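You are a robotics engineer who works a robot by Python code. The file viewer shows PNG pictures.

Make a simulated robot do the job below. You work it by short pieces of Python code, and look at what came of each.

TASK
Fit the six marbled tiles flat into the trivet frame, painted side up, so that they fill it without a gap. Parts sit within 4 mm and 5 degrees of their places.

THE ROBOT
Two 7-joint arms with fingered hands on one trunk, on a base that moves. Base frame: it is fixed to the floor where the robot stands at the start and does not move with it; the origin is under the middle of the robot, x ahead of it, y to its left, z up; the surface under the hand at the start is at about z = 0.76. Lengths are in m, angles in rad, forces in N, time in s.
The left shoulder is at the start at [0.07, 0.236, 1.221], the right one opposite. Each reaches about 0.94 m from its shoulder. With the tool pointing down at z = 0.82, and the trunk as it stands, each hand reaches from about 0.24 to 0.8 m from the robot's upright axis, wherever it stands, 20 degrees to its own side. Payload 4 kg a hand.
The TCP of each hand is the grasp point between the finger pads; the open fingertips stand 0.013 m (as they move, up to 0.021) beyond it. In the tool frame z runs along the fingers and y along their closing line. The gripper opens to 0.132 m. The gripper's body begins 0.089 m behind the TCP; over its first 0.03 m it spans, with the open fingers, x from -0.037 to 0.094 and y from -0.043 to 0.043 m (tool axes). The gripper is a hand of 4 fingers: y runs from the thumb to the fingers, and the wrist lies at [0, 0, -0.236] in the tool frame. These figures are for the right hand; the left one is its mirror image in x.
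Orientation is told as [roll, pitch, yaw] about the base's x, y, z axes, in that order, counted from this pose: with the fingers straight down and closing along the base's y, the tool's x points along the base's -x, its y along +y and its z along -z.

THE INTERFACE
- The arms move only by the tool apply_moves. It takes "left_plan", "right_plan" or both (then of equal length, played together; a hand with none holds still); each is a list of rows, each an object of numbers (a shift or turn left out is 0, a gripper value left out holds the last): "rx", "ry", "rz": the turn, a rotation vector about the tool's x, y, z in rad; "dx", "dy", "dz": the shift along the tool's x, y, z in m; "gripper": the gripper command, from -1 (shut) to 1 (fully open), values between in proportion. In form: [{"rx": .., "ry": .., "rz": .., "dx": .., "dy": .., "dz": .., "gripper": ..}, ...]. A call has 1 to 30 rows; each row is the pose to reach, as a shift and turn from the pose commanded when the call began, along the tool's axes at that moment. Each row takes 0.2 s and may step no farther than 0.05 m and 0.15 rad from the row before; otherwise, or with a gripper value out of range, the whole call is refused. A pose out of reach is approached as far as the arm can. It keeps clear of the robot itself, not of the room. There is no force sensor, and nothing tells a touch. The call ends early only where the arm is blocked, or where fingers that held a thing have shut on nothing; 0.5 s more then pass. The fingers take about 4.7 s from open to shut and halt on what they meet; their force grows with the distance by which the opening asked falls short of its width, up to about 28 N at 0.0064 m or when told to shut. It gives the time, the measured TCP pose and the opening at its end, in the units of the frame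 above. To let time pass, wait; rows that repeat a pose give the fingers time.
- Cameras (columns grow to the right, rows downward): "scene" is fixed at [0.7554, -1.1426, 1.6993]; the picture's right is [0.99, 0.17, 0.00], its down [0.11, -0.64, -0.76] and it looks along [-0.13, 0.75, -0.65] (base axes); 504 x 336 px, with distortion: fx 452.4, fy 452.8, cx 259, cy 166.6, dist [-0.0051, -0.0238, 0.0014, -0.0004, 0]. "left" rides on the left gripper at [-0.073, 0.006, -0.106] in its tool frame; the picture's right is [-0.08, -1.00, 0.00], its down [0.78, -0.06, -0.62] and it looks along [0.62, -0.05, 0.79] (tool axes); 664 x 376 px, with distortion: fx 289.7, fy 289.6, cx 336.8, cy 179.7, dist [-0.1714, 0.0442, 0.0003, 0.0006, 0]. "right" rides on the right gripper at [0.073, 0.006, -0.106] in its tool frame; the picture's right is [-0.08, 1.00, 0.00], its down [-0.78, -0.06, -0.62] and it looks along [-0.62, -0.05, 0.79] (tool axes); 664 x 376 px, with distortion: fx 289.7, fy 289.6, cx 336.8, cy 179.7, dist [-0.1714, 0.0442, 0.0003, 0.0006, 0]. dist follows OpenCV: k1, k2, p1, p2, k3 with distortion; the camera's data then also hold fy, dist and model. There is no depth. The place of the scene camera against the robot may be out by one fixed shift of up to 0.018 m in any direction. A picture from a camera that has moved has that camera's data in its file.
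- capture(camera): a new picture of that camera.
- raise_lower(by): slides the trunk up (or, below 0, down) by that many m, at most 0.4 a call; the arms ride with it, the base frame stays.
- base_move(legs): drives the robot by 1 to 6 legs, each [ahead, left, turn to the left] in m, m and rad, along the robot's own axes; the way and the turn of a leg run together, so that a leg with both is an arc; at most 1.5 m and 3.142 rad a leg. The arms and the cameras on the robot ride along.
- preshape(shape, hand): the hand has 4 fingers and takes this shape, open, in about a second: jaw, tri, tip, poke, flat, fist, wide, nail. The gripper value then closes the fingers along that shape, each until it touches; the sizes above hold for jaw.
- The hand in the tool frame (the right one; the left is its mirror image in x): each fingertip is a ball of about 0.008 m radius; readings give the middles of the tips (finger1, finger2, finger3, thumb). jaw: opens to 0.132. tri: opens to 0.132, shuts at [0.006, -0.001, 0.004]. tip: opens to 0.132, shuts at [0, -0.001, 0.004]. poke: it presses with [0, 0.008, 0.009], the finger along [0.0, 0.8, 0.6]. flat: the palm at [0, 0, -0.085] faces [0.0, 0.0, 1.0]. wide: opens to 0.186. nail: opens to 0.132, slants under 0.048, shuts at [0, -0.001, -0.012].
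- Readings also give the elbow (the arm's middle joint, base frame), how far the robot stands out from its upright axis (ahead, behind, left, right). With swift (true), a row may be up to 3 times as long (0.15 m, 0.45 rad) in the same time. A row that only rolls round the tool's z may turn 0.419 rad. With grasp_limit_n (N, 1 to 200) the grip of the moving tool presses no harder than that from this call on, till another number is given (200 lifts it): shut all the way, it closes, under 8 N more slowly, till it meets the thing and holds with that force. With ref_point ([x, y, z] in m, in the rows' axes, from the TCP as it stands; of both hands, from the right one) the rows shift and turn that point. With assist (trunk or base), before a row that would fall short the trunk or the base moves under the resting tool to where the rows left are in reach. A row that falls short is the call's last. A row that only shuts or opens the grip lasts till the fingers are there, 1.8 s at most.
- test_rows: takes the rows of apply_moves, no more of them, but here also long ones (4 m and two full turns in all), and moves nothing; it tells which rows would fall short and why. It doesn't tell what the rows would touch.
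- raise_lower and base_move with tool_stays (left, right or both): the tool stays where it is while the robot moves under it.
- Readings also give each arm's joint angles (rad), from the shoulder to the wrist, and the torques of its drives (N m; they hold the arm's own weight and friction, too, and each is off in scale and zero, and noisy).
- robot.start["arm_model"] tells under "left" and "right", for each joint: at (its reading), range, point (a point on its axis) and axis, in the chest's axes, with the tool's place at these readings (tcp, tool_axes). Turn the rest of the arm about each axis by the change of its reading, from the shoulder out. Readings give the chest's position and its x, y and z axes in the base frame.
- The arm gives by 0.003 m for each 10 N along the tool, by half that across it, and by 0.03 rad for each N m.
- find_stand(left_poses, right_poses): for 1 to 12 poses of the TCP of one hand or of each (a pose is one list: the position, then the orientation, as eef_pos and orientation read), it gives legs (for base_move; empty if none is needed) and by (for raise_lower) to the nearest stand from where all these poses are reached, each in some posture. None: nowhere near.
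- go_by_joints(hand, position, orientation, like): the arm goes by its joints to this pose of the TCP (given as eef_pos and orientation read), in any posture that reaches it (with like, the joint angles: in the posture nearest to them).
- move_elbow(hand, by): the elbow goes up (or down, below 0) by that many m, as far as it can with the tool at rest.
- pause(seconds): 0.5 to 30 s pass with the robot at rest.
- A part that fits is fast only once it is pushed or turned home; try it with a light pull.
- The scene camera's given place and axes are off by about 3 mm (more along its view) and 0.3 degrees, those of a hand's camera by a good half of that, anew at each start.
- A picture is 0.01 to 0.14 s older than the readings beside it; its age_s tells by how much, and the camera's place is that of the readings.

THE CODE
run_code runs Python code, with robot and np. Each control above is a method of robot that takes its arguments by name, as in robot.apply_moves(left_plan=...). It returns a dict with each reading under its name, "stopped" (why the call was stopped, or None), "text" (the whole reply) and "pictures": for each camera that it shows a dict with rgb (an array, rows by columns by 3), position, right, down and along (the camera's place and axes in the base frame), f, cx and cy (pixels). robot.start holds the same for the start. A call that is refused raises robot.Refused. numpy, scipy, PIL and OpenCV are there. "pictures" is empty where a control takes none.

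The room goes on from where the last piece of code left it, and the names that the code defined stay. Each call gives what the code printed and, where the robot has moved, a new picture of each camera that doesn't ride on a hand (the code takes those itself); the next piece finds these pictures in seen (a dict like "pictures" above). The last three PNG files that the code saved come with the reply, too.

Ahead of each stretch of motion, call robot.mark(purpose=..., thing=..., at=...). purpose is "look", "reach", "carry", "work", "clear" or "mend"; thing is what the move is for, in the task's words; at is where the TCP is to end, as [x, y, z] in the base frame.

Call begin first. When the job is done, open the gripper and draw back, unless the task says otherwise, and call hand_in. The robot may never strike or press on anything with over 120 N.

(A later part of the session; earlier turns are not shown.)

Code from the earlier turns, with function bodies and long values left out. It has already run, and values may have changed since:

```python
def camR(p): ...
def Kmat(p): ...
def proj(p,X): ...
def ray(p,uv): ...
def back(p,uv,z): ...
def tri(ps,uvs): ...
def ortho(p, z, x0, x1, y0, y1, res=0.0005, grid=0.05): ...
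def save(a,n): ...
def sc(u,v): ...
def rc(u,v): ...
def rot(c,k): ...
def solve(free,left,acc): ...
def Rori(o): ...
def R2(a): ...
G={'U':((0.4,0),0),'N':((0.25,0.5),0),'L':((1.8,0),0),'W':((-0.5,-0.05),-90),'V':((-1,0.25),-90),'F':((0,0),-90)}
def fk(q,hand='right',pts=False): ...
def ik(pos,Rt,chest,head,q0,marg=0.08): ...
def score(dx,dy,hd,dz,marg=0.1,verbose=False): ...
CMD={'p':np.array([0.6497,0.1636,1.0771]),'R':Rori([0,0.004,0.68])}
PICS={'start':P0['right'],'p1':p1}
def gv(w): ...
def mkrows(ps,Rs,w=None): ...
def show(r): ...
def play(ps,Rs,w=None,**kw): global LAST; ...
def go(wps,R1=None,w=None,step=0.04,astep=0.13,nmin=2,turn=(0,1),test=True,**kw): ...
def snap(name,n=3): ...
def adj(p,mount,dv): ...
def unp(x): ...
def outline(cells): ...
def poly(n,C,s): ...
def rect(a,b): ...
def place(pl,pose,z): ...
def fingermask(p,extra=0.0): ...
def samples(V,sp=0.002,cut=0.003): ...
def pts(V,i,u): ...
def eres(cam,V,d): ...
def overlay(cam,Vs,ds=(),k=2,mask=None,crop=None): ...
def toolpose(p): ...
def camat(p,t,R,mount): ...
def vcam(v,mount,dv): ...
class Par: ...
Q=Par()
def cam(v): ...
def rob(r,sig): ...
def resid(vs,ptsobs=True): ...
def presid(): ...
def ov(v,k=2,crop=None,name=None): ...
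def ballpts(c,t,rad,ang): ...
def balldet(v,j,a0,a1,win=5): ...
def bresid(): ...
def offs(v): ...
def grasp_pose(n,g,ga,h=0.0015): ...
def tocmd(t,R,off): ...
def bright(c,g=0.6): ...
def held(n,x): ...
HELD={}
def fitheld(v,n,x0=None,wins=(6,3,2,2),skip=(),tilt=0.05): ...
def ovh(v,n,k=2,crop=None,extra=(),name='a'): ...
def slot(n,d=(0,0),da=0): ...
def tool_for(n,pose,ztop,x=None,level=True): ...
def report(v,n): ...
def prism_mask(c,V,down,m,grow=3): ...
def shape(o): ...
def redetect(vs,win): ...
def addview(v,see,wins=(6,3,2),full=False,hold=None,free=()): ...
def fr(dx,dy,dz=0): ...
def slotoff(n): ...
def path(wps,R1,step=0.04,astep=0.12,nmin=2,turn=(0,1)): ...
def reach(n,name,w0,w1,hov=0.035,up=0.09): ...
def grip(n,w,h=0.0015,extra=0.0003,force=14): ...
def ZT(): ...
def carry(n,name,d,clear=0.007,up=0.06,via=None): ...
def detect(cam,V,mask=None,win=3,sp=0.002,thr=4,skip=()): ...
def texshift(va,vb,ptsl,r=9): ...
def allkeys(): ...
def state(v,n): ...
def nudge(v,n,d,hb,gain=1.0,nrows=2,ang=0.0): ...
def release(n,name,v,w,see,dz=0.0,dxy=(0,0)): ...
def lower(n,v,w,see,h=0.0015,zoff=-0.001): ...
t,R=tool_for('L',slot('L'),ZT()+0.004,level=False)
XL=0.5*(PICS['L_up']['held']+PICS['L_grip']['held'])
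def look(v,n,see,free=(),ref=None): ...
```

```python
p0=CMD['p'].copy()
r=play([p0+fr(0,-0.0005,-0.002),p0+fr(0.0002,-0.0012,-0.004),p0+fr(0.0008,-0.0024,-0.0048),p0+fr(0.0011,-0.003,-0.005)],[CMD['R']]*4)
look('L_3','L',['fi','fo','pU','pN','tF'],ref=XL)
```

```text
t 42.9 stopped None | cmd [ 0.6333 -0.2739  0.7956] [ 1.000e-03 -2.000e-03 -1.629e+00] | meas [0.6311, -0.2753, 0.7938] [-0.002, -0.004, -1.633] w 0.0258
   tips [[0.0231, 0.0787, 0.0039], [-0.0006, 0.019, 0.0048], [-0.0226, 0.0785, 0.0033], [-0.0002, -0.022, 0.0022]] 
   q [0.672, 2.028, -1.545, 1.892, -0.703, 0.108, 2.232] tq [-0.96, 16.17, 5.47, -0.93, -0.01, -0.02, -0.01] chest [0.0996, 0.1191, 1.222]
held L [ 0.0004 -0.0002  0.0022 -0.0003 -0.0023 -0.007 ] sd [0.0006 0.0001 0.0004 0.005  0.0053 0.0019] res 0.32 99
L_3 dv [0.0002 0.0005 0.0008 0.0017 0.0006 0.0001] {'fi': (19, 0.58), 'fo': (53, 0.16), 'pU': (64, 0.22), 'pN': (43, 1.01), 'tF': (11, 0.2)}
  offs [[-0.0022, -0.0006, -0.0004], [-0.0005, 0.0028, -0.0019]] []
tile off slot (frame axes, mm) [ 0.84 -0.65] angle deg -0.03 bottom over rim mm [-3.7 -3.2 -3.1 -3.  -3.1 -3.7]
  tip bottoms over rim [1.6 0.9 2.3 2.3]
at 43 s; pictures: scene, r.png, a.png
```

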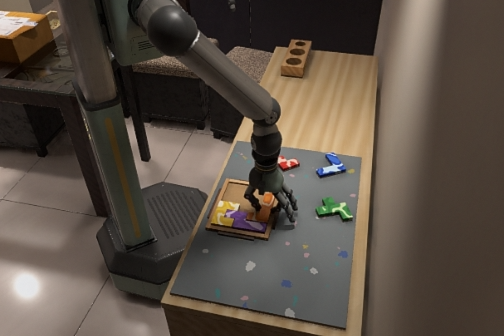

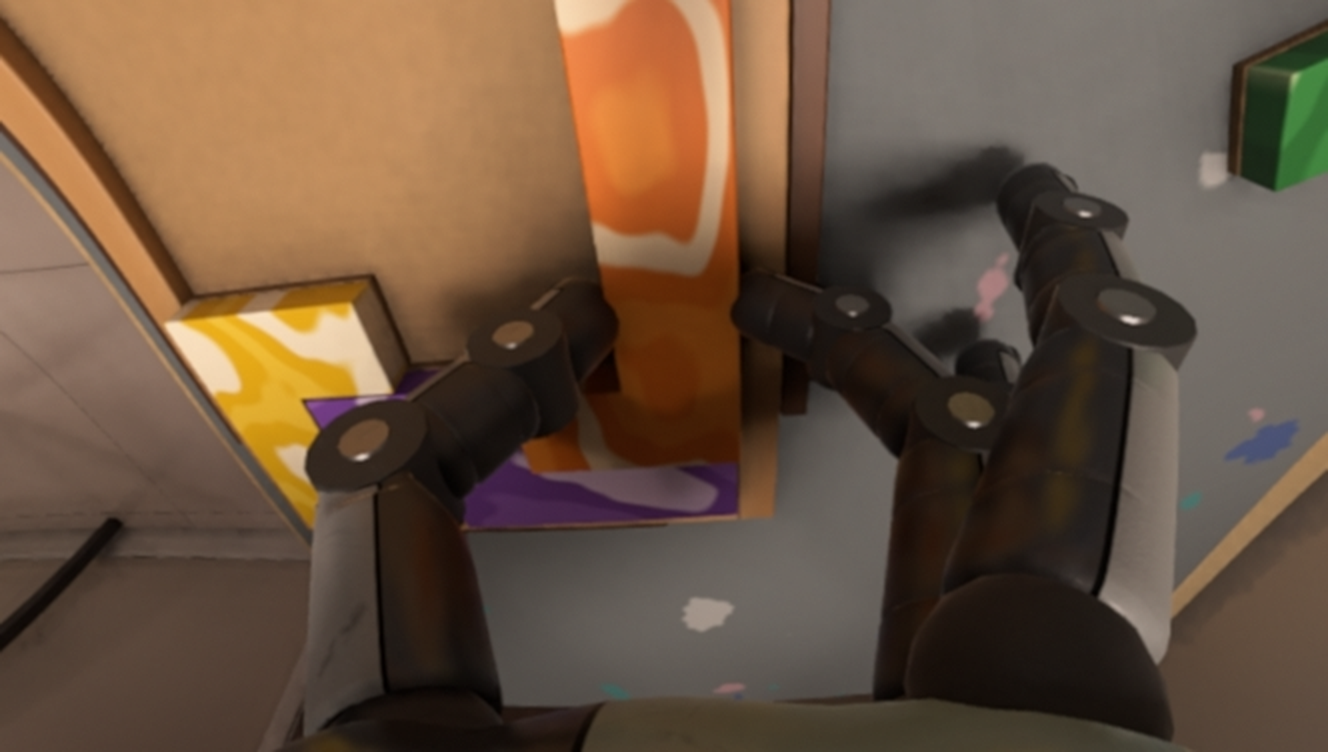

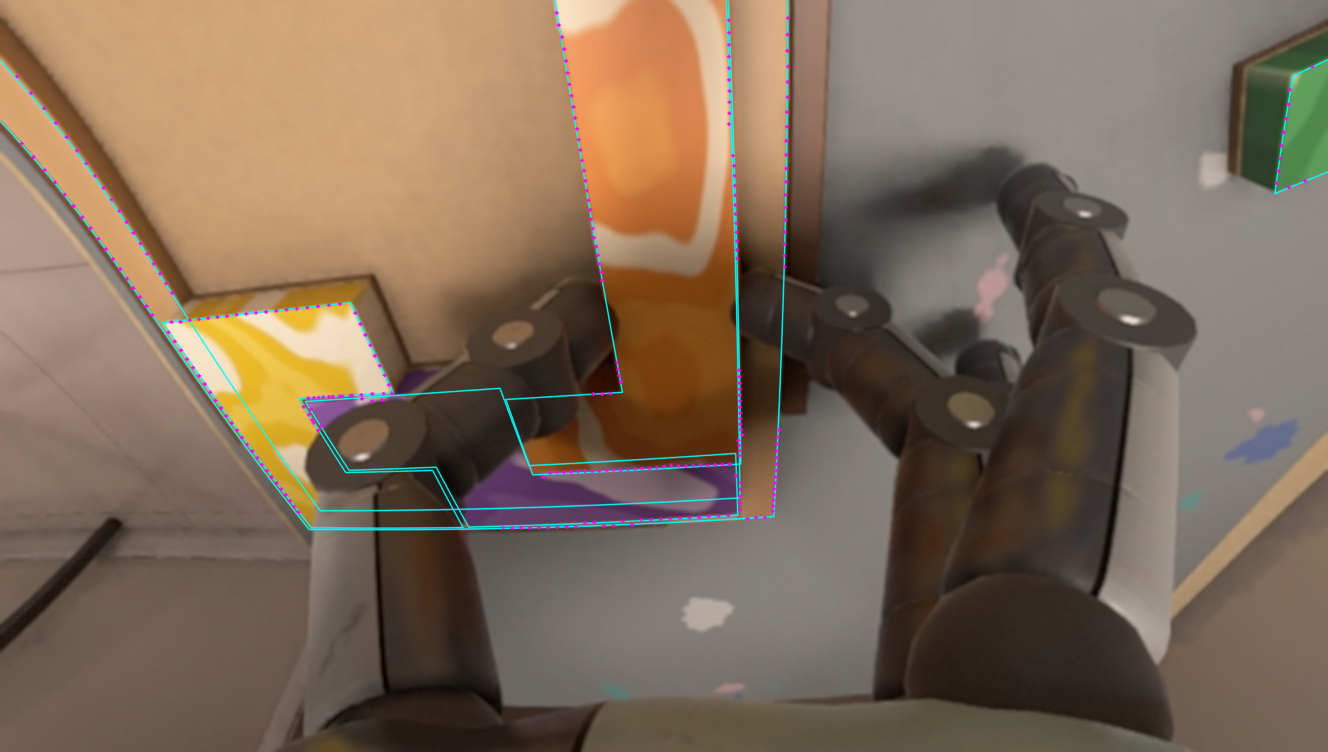

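```python
release('L','orange tile','L_3',0.04,['fi','fo','pU','tF'],dz=-0.0002,dxy=(0.0002,-0.0005))
```

```text
t 44.7 stopped None | cmd [ 0.6335 -0.2744  0.7954] [ 1.000e-03 -2.000e-03 -1.629e+00] | meas [0.6312, -0.2755, 0.794] [-0.001, -0.004, -1.633] w 0.041
   tips [[0.0238, 0.1012, -0.0114], [0.0001, 0.0278, 0.0058], [-0.0225, 0.1033, -0.0121], [0.0, -0.0309, 0.0021]] 
   q [0.672, 2.028, -1.545, 1.892, -0.703, 0.108, 2.232] tq [-0.91, 15.46, 4.85, -1.03, 0.02, -0.16, -0.01] chest [0.0995, 0.1192, 1.222]
L_rel dv [ 0.0002  0.0005  0.0009  0.002   0.0012 -0.0001] {'fi': (36, 0.59), 'fo': (89, 0.24), 'pU': (57, 0.27), 'tF': (11, 0.22), 'pL': (85, 0.44)}
  offs [[-0.0023, -0.0003, 0.0001], [-0.0003, 0.0027, -0.0023]] [('pL', [0.6332, -0.2207, 4.6633])]
L off slot mm [ 0.47 -1.42] deg 0.22
at 45 s; pictures: scene, r.png, a.png
```

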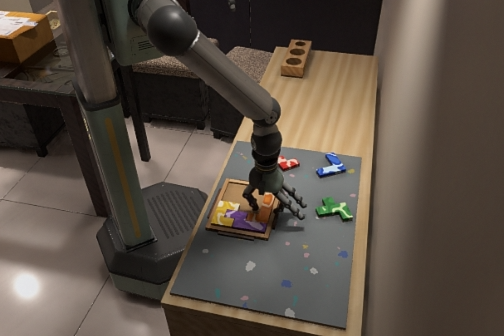

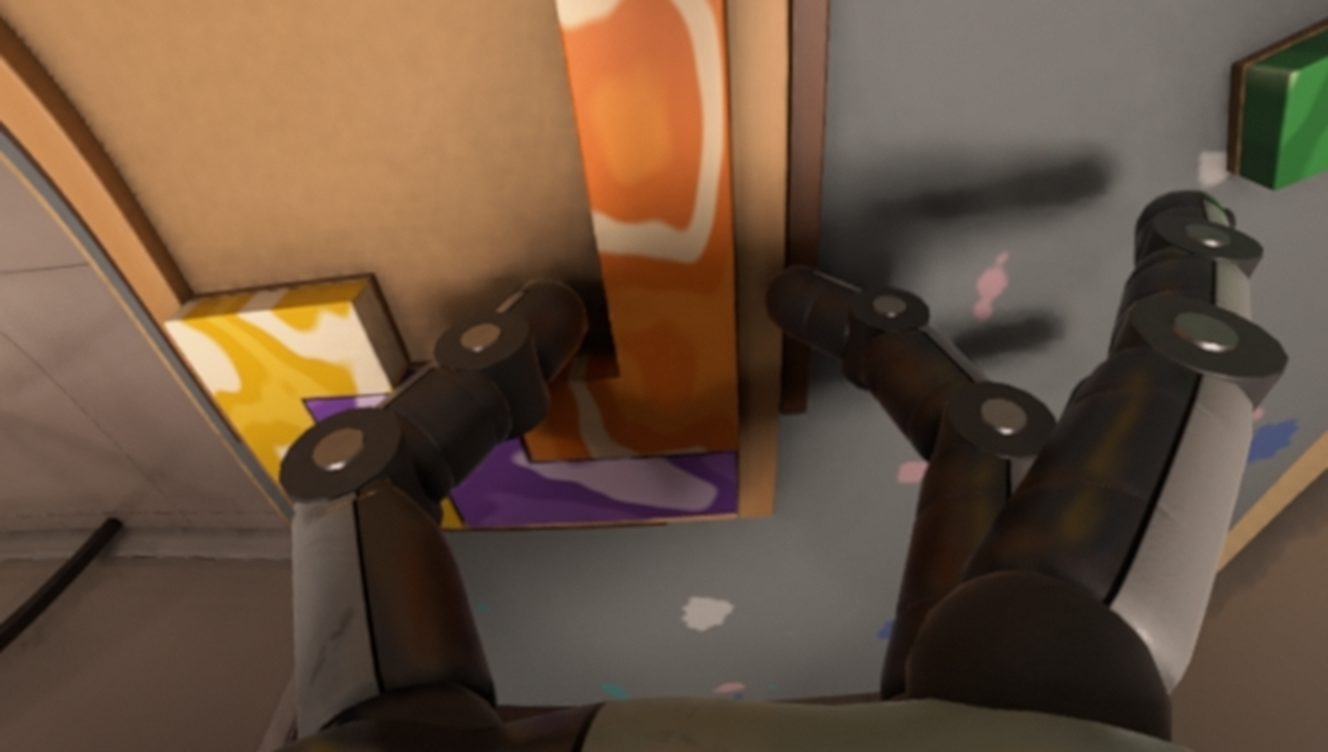

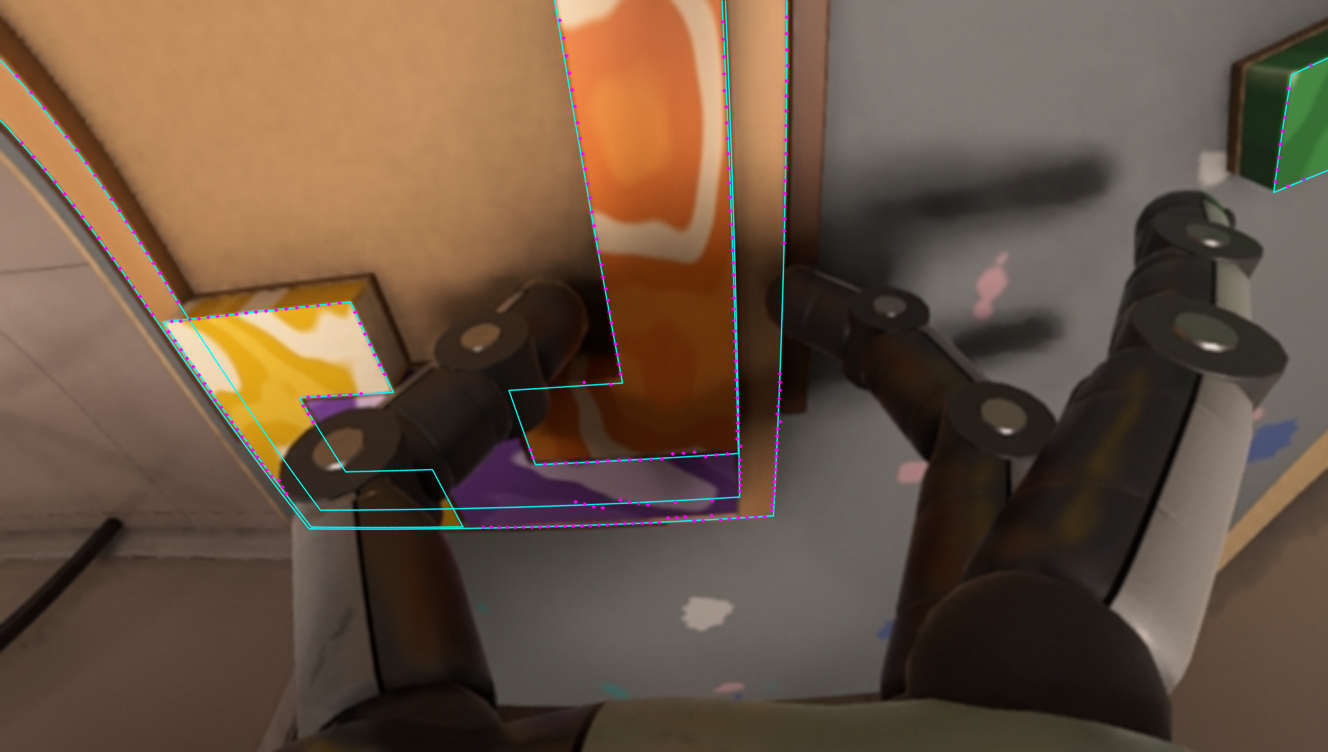

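```python
G['W']=((-0.5,-0.08),-90)
r=reach('W','red tile',0.044,0.072,hov=0.03,up=0.07)
p=snap('W_hover'); addview('W_hover',['tW','tF'],wins=(6,3,2),free=['tW']); ov('W_hover',name='r')
print('want',grasp_pose('W',*G['W'])[0],'is',cam('W_hover')['T'][0],Q['tW'])
```

```text
9 every row is in reach
right fingertips at the last pose, as now bent (base frame): [[0.697, 0.029, 0.828], [0.652, -0.034, 0.811], [0.726, -0.008, 0.828], [0.605, -0.069, 0.812]]
t 47.0 stopped None | cmd [ 0.6311 -0.0512  0.8159] [-0.001 -0.002 -0.93 ] | meas [0.6298, -0.0501, 0.8167] [0.001, 0.001, -0.931] w 0.0704
   tips [[0.0238, 0.1012, -0.0114], [0.0001, 0.0446, 0.006], [-0.0226, 0.1009, -0.0109], [0.0001, -0.0448, 0.0025]] 
   q [0.585, 1.691, -0.997, 2.18, -1.173, -0.148, 2.103] tq [4.82, 14.31, 6.72, 1.26, 0.07, -0.12, -0.12] chest [0.1003, 0.1178, 1.2214]
W_hover dv [-0.0001 -0.0002  0.0003  0.0003  0.0004 -0.0003] {'tW': (81, 0.4), 'tF': (88, 0.29)}
  offs [[-0.0015, 0.0007, 0.0015], [0.0041, -0.0011, -0.0016]] [('tW', [0.6396, -0.0402, 0.6382])]
want [ 0.62898002 -0.05110515  0.78615572] is [ 0.62955245 -0.05053949  0.81735923] [ 0.63959545 -0.04024429  0.63817029]
at 47 s; pictures: scene, r.png
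```

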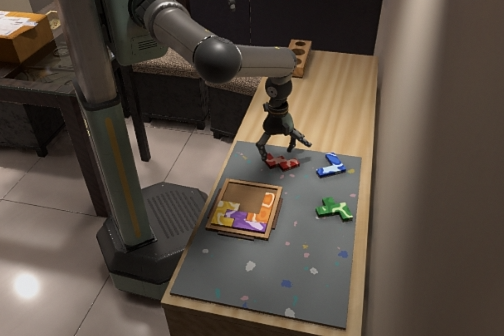

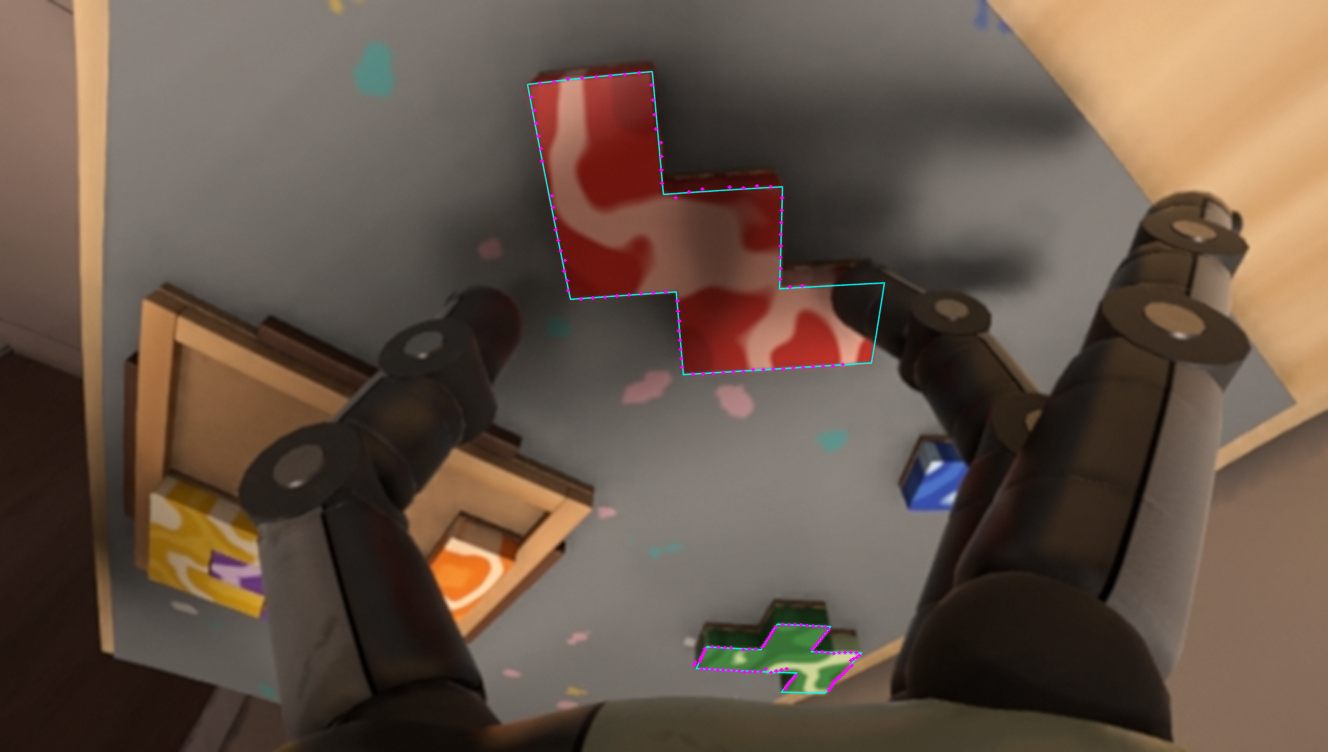

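```python
lower('W','W_hover',0.069,['tW','tF'],h=0.0012,zoff=0.0003)
```

```text
t 48.3 stopped None | cmd [ 0.6306 -0.0516  0.7856] [-0.002 -0.002 -0.931] | meas [0.6296, -0.0503, 0.7848] [-0.001, 0.001, -0.931] w 0.0696
   tips [[0.0238, 0.1012, -0.0114], [0.0005, 0.0428, 0.0047], [-0.0226, 0.1009, -0.0109], [-0.0001, -0.0435, 0.0033]] 
   q [0.541, 1.644, -1.038, 2.126, -1.107, -0.201, 2.066] tq [4.91, 13.99, 6.32, 1.7, 0.12, -0.11, -0.12] chest [0.1003, 0.1178, 1.2214]
W_at dv [-0.0004  0.0001 -0.0002  0.0007  0.0008  0.0001] {'tW': (84, 0.39), 'tF': (9, 0.16)}
  offs [[-0.0016, 0.0007, -0.0002], [0.0034, 0.0009, 0.0001]] []
err in tool axes mm [0.11 0.09 0.51] rot [ 0.0008  0.0009 -0.0014]
at 48 s; pictures: scene, r.png
```

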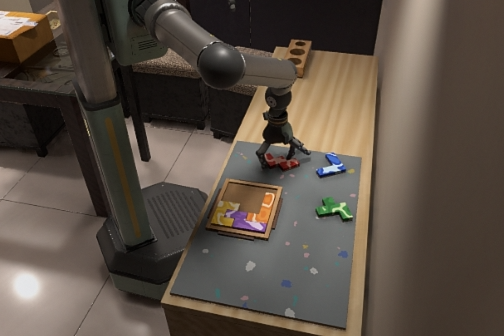

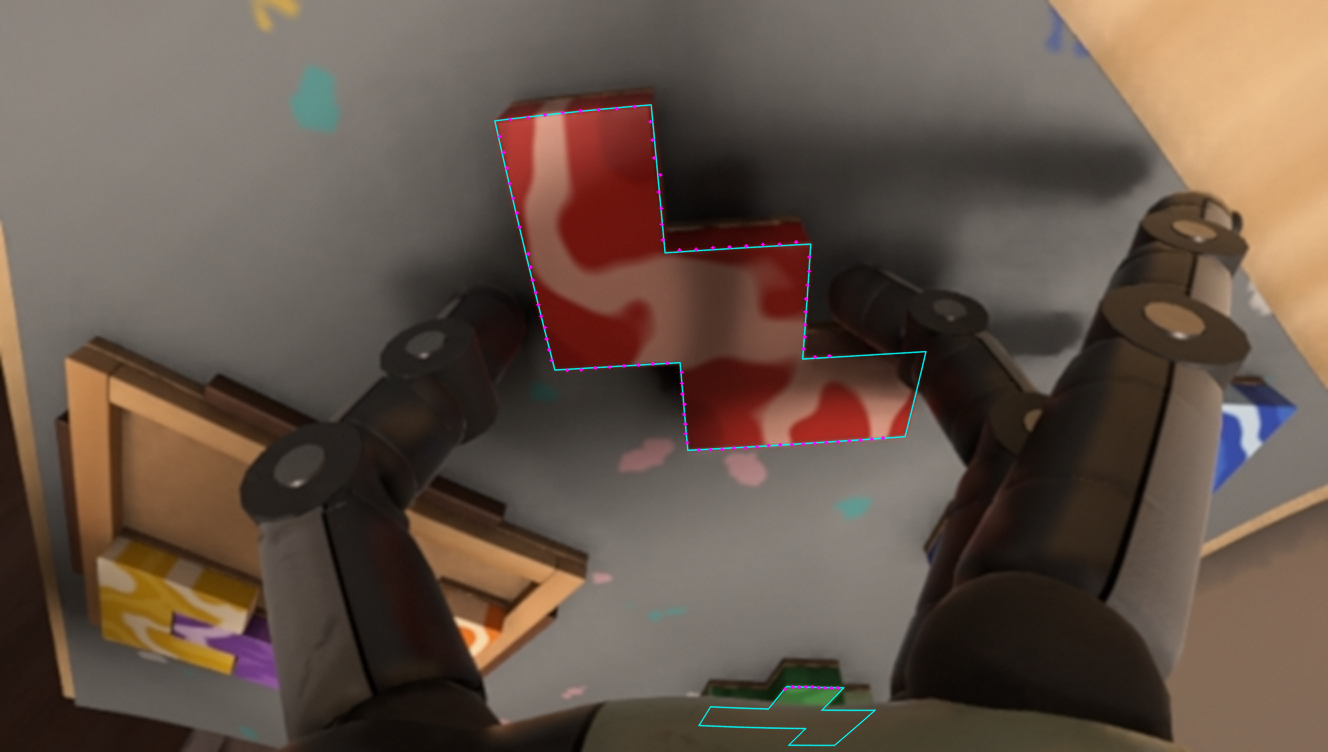

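```python
HELD['W']=np.array([0,0,0.0007,0,0,0])
grip('W',0.069,h=0.0007,force=8)
```

```text
t 49.8 stopped None | cmd [ 0.6306 -0.0516  0.7856] [-0.002 -0.002 -0.931] | meas [0.6297, -0.0505, 0.7848] [0.0, 0.002, -0.934] w 0.0541
   tips [[0.023, 0.0945, -0.0054], [0.0, 0.035, 0.0054], [-0.0226, 0.0928, -0.0041], [-0.0003, -0.0377, 0.0034]] 
   q [0.539, 1.644, -1.038, 2.126, -1.107, -0.201, 2.066] tq [5.75, 14.01, 6.51, 1.33, 0.07, 0.0, -0.03] chest [0.1003, 0.1178, 1.2214]
held W [-0.0002 -0.0002  0.001  -0.0016 -0.0082 -0.0023] sd [0.0001 0.0001 0.0003 0.0045 0.0044 0.0028] res 0.3 100
at 50 s; pictures: scene, r.png
```

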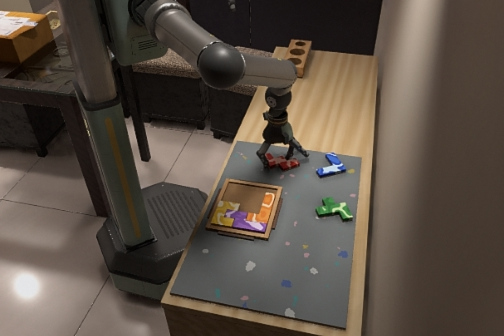

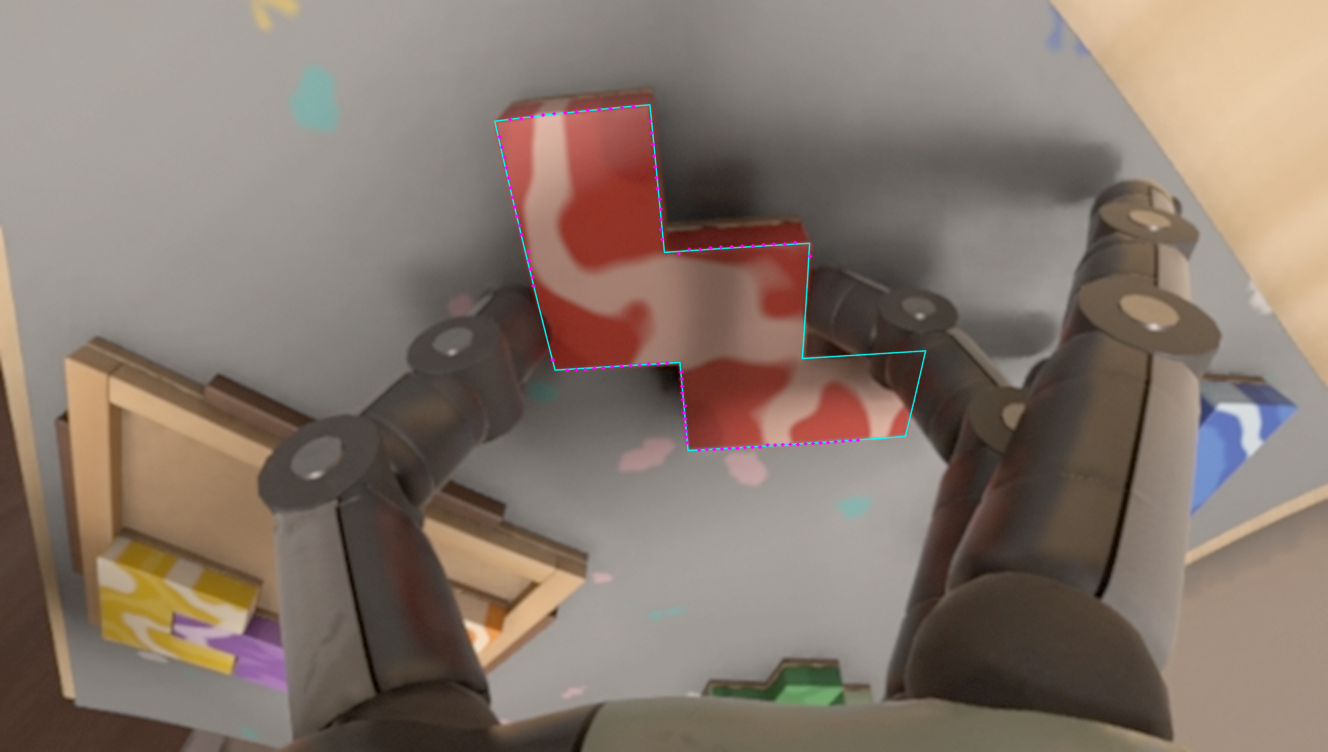

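```python
XW=PICS['W_grip']['held'].copy()
r=carry('W','red tile',(-0.0002,0.0035),clear=0.006,up=0.06)
look('W_over','W',['fi','fo','pU','pN','pL'],ref=XW)
```

```text
9 every row is in reach
right fingertips at the last pose, as now bent (base frame): [[0.651, -0.226, 0.816], [0.591, -0.246, 0.806], [0.648, -0.272, 0.815], [0.519, -0.242, 0.808]]
t 52.1 stopped None | cmd [ 0.5584 -0.2443  0.8117] [ 1.000e-03 -2.000e-03 -1.625e+00] | meas [0.5551, -0.2448, 0.8104] [-0.001, 0.001, -1.623] w 0.0542
   tips [[0.0238, 0.0846, 0.0014], [0.0, 0.035, 0.0054], [-0.0234, 0.0817, 0.0024], [0.0005, -0.0369, 0.004]] 
   q [0.628, 2.175, -1.6, 2.175, -0.602, -0.009, 2.288] tq [-2.71, 14.64, 4.09, 0.44, -0.1, -0.14, -0.02] chest [0.1011, 0.1183, 1.22]
held W [-0.0006 -0.0002  0.0019 -0.0008 -0.0098 -0.006 ] sd [0.0002 0.0001 0.0003 0.0044 0.0044 0.0026] res 0.33 98
W_over dv [ 0.0002  0.0004  0.0004  0.0013 -0.      0.0012] {'fi': (30, 0.13), 'fo': (55, 0.14), 'pU': (66, 0.29), 'pN': (66, 0.63), 'pL': (35, 0.44)}
  offs [[-0.0025, -0.0004, -0.0001], [0.0049, 0.0018, 0.0042]] []
tile off slot (frame axes, mm) [-0.92  2.78] angle deg 0.52 bottom over rim mm [13.6 13.5 13.8 13.7 13.5 13.5 13.3 13.3 13.1 13.1]
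  tip bottoms over rim [20.6 16.6 19.5 16.8]
at 52 s; pictures: scene, r.png, a.png
```

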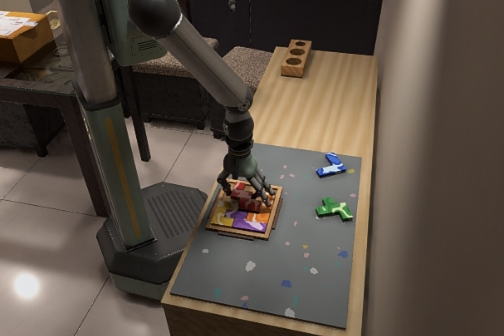

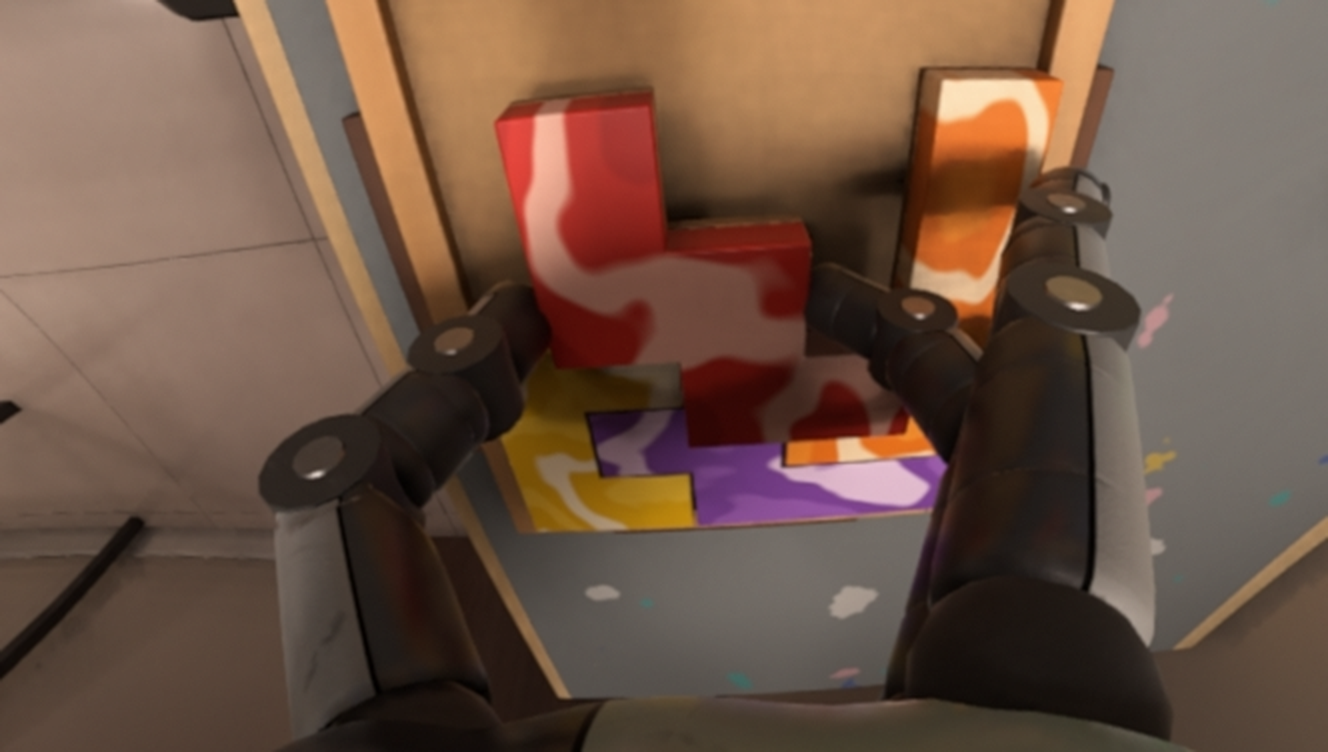

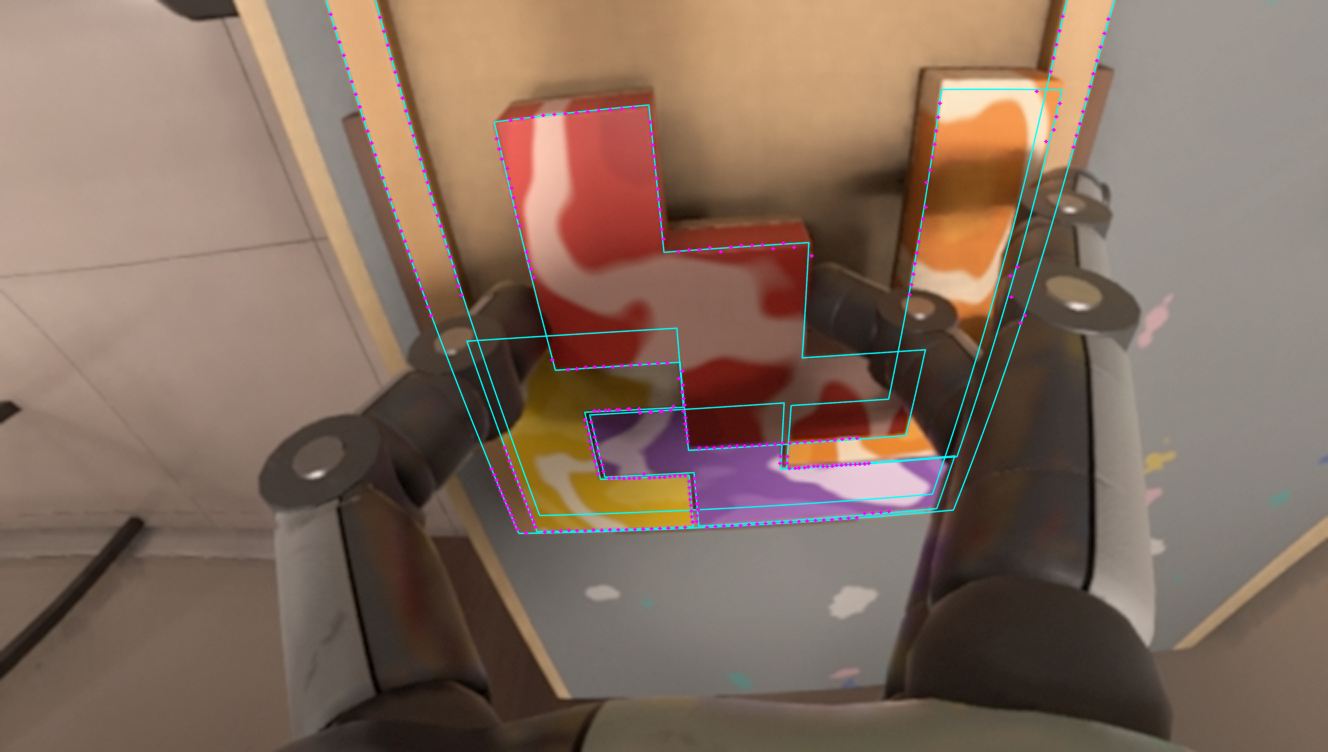

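```python
Q.add('pL',slot('L',(0.0005,0.0005)),[.005,.005,.05])
addview('W_over',['fi','fo','pU','pN','pL'],wins=(2,1.5,1.2),hold='W',free=['pL','pN']); slotoff('L'); slotoff('N')
PICS['W_over']['held']=0.75*XW+0.25*PICS['W_over']['held']; report('W_over','W')
nudge('W_over','W',(-0.0003,0.0025),0.004,nrows=4,gain=0.6)
look('W_2','W',['fi','fo','pU','pL'],ref=XW)
```

```text
held W [-0.0006 -0.0002  0.0019 -0.0002 -0.011  -0.0061] sd [0.0002 0.0001 0.0003 0.0044 0.0044 0.0026] res 0.32 97
W_over dv [0.0003 0.0003 0.0005 0.0013 0.0001 0.0011] {'fi': (29, 0.12), 'fo': (54, 0.09), 'pU': (66, 0.26), 'pN': (67, 0.4), 'pL': (43, 0.21)}
  offs [[-0.0025, -0.0005, -0.0], [0.005, 0.002, 0.0041]] [('pL', [0.6335, -0.2188, 4.6606]), ('pN', [0.5664, -0.3375, -0.0484])]
L off slot mm [0.58 0.57] deg 0.07
N off slot mm [-0.3  -1.45] deg 0.26
tile off slot (frame axes, mm) [-0.84  2.69] angle deg 0.35 bottom over rim mm [13.6 13.6 13.8 13.8 13.6 13.6 13.4 13.4 13.2 13.3]
  tip bottoms over rim [20.7 16.7 19.6 16.9]
nudge mm [ 0.32 -0.11] -9.53 deg -0.35
t 53.3 stopped None | cmd [ 0.5587 -0.2444  0.8022] [ 1.000e-03 -2.000e-03 -1.631e+00] | meas [0.5564, -0.2435, 0.8022] [-0.003, 0.002, -1.628] w 0.0542
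   tips [[0.0238, 0.0846, 0.0014], [0.0, 0.035, 0.0054], [-0.0234, 0.0817, 0.0024], [0.0005, -0.0369, 0.004]] 
   q [0.628, 2.147, -1.618, 2.159, -0.588, -0.023, 2.295] tq [-2.32, 14.45, 4.36, 0.41, -0.08, -0.14, -0.06] chest [0.1007, 0.1183, 1.22]
held W [-0.0006 -0.0002  0.0019 -0.0003 -0.0122 -0.008 ] sd [0.0002 0.0001 0.0003 0.0044 0.0042 0.0028] res 0.27 98
W_2 dv [-0.0002 -0.0003 -0.     -0.0004  0.0001  0.0003] {'fi': (39, 0.4), 'fo': (79, 0.15), 'pU': (68, 0.27), 'pL': (42, 0.27)}
  offs [[-0.0028, 0.0005, -0.0003], [0.0039, 0.0035, 0.0025]] []
tile off slot (frame axes, mm) [-0.84  3.5 ] angle deg 0.18 bottom over rim mm [3.9 3.8 4.1 4.  3.6 3.7 3.4 3.5 3.2 3.3]
  tip bottoms over rim [10.7  6.8  9.6  7.1]
at 53 s; pictures: scene, r.png, a.png
```

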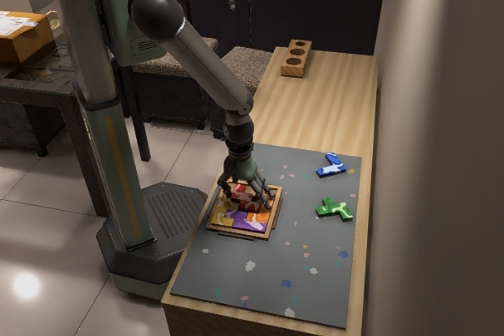

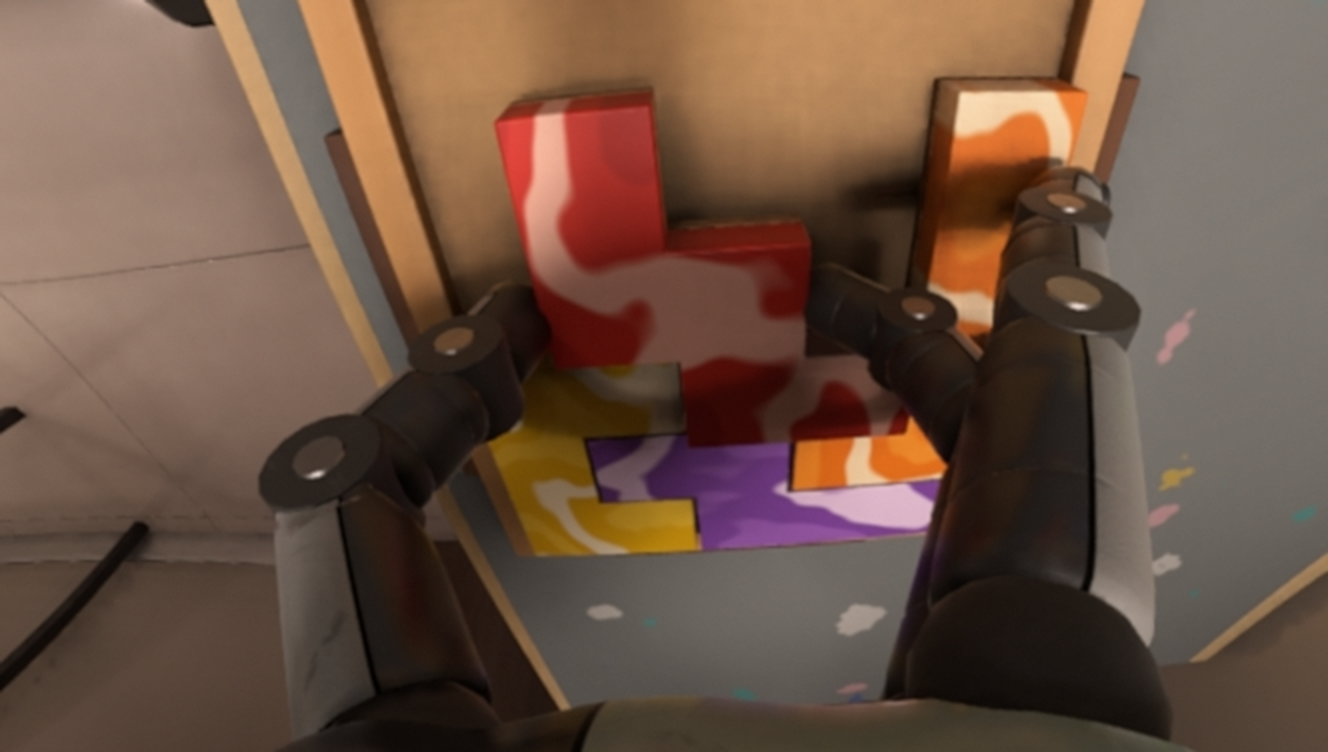

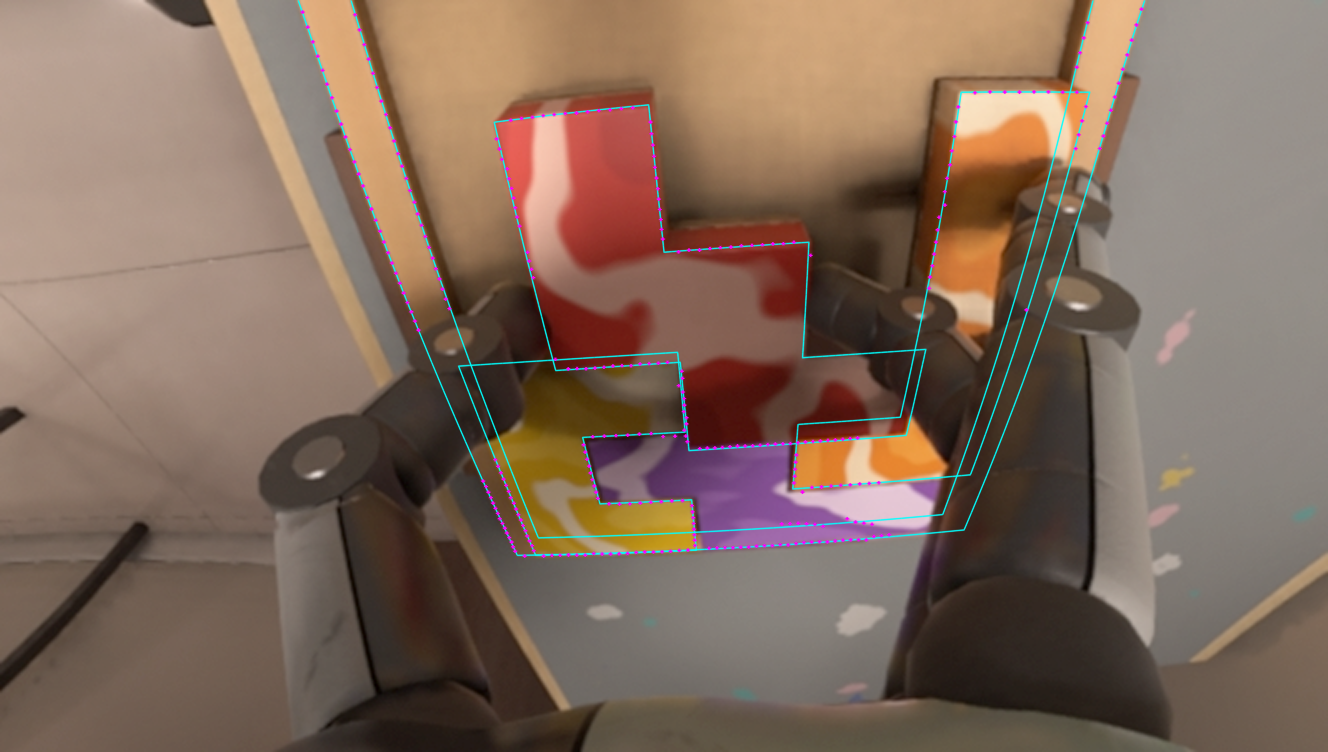

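```python
p0=CMD['p'].copy()
r=play([p0+fr(0.0003,-0.002,-0.0008),p0+fr(0.0004,-0.004,-0.0013),p0+fr(0.0004,-0.0051,-0.0018)],[CMD['R']]*3)
look('W_3','W',['fi','fo','pU','pL'],ref=XW,free=['pL']); slotoff('L')
```

```text
t 54.4 stopped None | cmd [ 0.5588 -0.2496  0.8004] [ 1.000e-03 -2.000e-03 -1.631e+00] | meas [0.5557, -0.247, 0.7988] [-0.003, 0.002, -1.628] w 0.0542
   tips [[0.0238, 0.0846, 0.0014], [0.0, 0.035, 0.0054], [-0.0234, 0.0817, 0.0024], [0.0005, -0.0369, 0.004]] 
   q [0.627, 2.149, -1.63, 2.15, -0.578, -0.017, 2.283] tq [-2.87, 14.51, 3.84, -0.34, -0.02, 0.0, 0.01] chest [0.1007, 0.1183, 1.22]
held W [-0.0006 -0.0003  0.0021  0.0004 -0.0111 -0.007 ] sd [0.0002 0.0001 0.0003 0.0045 0.0042 0.0028] res 0.28 99
W_3 dv [-0.0004 -0.0004  0.0007 -0.0005  0.0003  0.0008] {'fi': (36, 0.41), 'fo': (76, 0.14), 'pU': (67, 0.27), 'pL': (40, 0.38)}
  offs [[-0.0036, 0.0011, -0.0], [0.004, 0.0036, 0.0029]] [('pL', [0.6332, -0.2191, 4.6636])]
tile off slot (frame axes, mm) [-1.45 -1.11] angle deg 0.15 bottom over rim mm [2.4 2.3 2.5 2.3 2.1 2.2 1.9 2.  1.7 1.8]
  tip bottoms over rim [9.2 5.3 8.1 5.6]
L off slot mm [0.46 0.26] deg 0.24
at 54 s; pictures: scene, r.png, a.png
```

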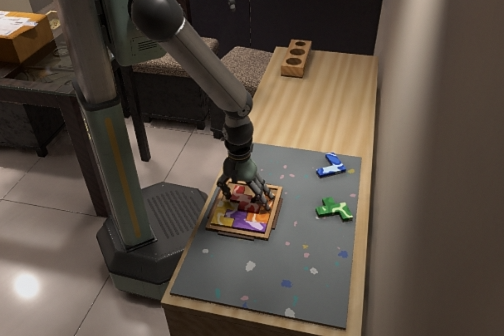

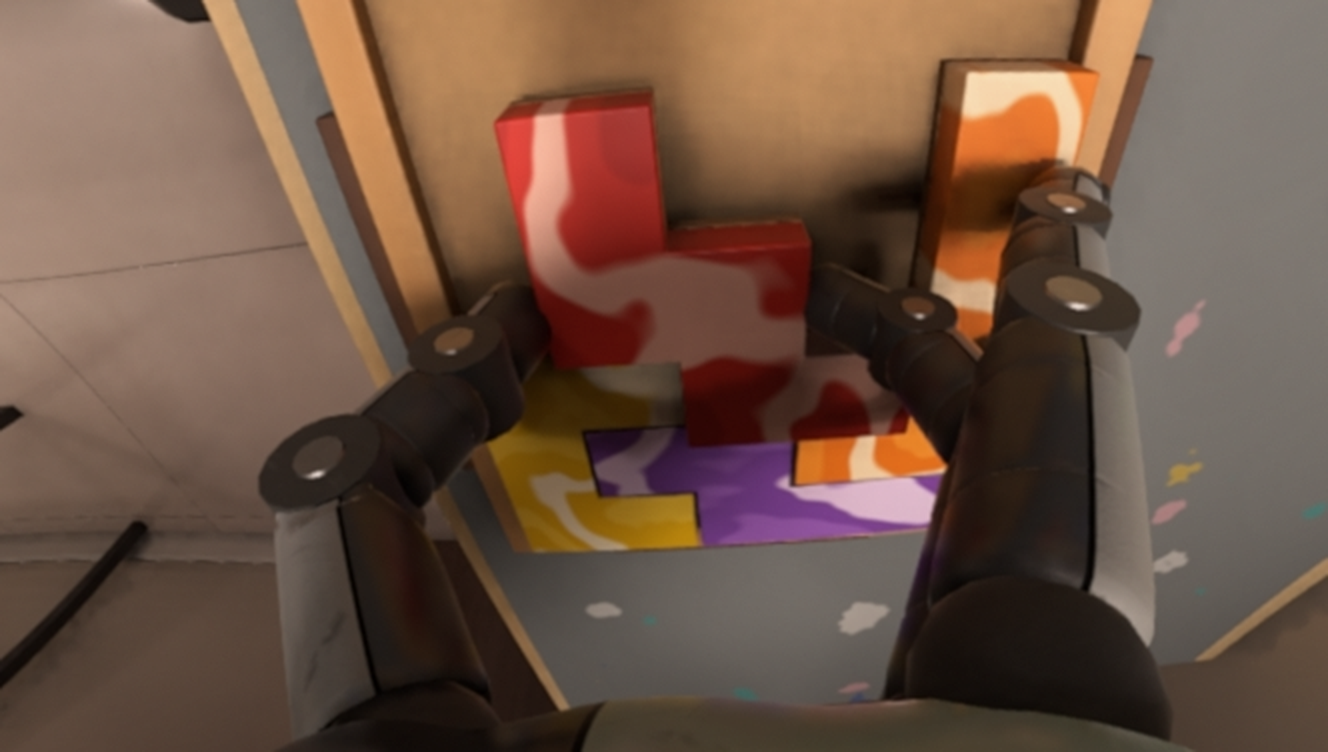

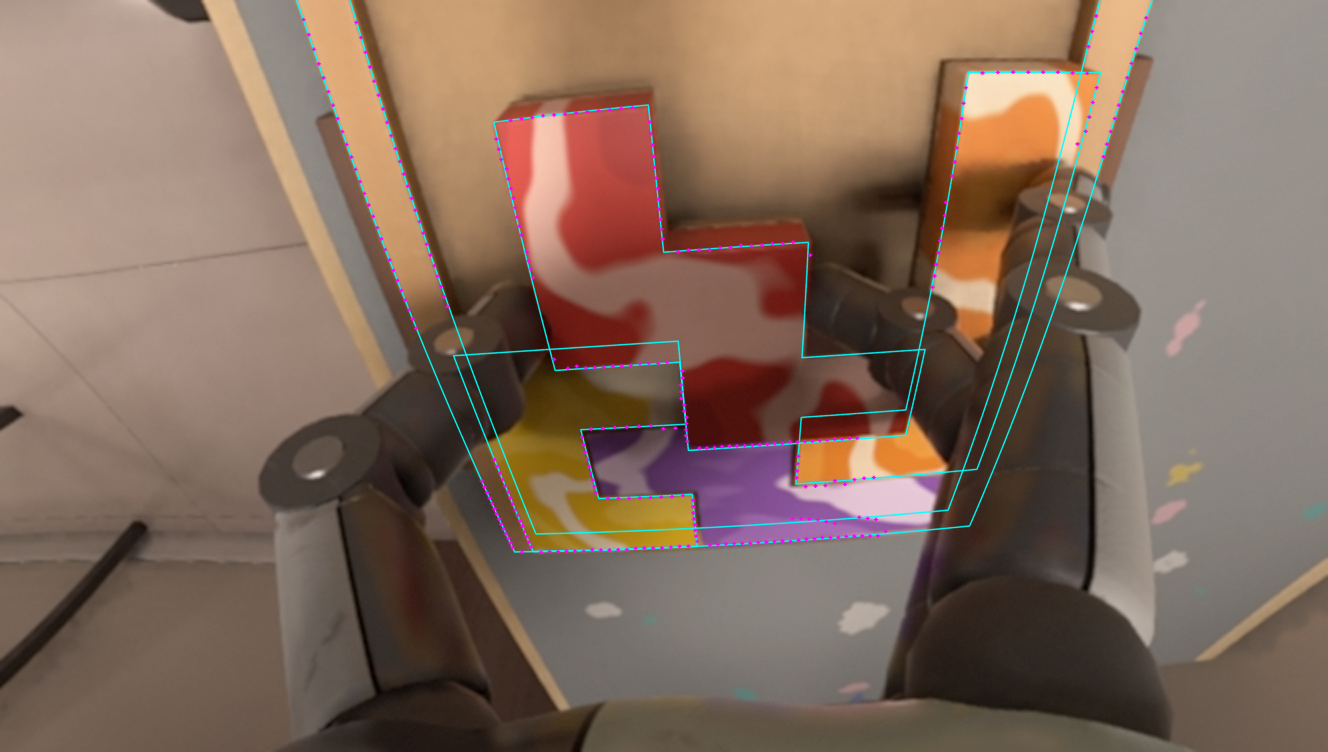

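```python
p0=CMD['p'].copy()
r=play([p0+fr(0.0005,-0.0010,-0.0012)],[CMD['R']])
look('W_4','W',['fi','fo','pU','pL'],ref=XW,free=['pL']); slotoff('L')
```

```text
t 54.9 stopped None | cmd [ 0.5593 -0.2506  0.7992] [ 1.000e-03 -2.000e-03 -1.631e+00] | meas [0.5561, -0.2485, 0.7992] [-0.002, 0.002, -1.628] w 0.0542
   tips [[0.0238, 0.0846, 0.0014], [0.0, 0.035, 0.0054], [-0.0234, 0.0817, 0.0024], [0.0005, -0.0369, 0.004]] 
   q [0.627, 2.147, -1.634, 2.145, -0.572, -0.017, 2.281] tq [-2.64, 15.29, 3.28, -0.77, -0.16, -0.24, -0.09] chest [0.1007, 0.1185, 1.22]
held W [-0.0003 -0.0002  0.0016 -0.0021 -0.0159 -0.0114] sd [0.0002 0.0001 0.0003 0.0044 0.0042 0.0026] res 0.25 99
W_4 dv [-0.0006 -0.      0.0003 -0.0002  0.0005  0.0009] {'fi': (37, 0.37), 'fo': (76, 0.15), 'pU': (66, 0.24), 'pL': (42, 0.37)}
  offs [[-0.0033, 0.0011, 0.0002], [0.0035, 0.0021, 0.0035]] [('pL', [0.6333, -0.2197, 4.6669])]
tile off slot (frame axes, mm) [-0.54 -1.91] angle deg 0.43 bottom over rim mm [1.4 1.4 1.9 1.9 1.5 1.4 1.  1.  0.6 0.5]
  tip bottoms over rim [8.3 4.3 7.2 4.6]
L off slot mm [ 0.77 -0.44] deg 0.43
at 55 s; pictures: scene, r.png, a.png
```

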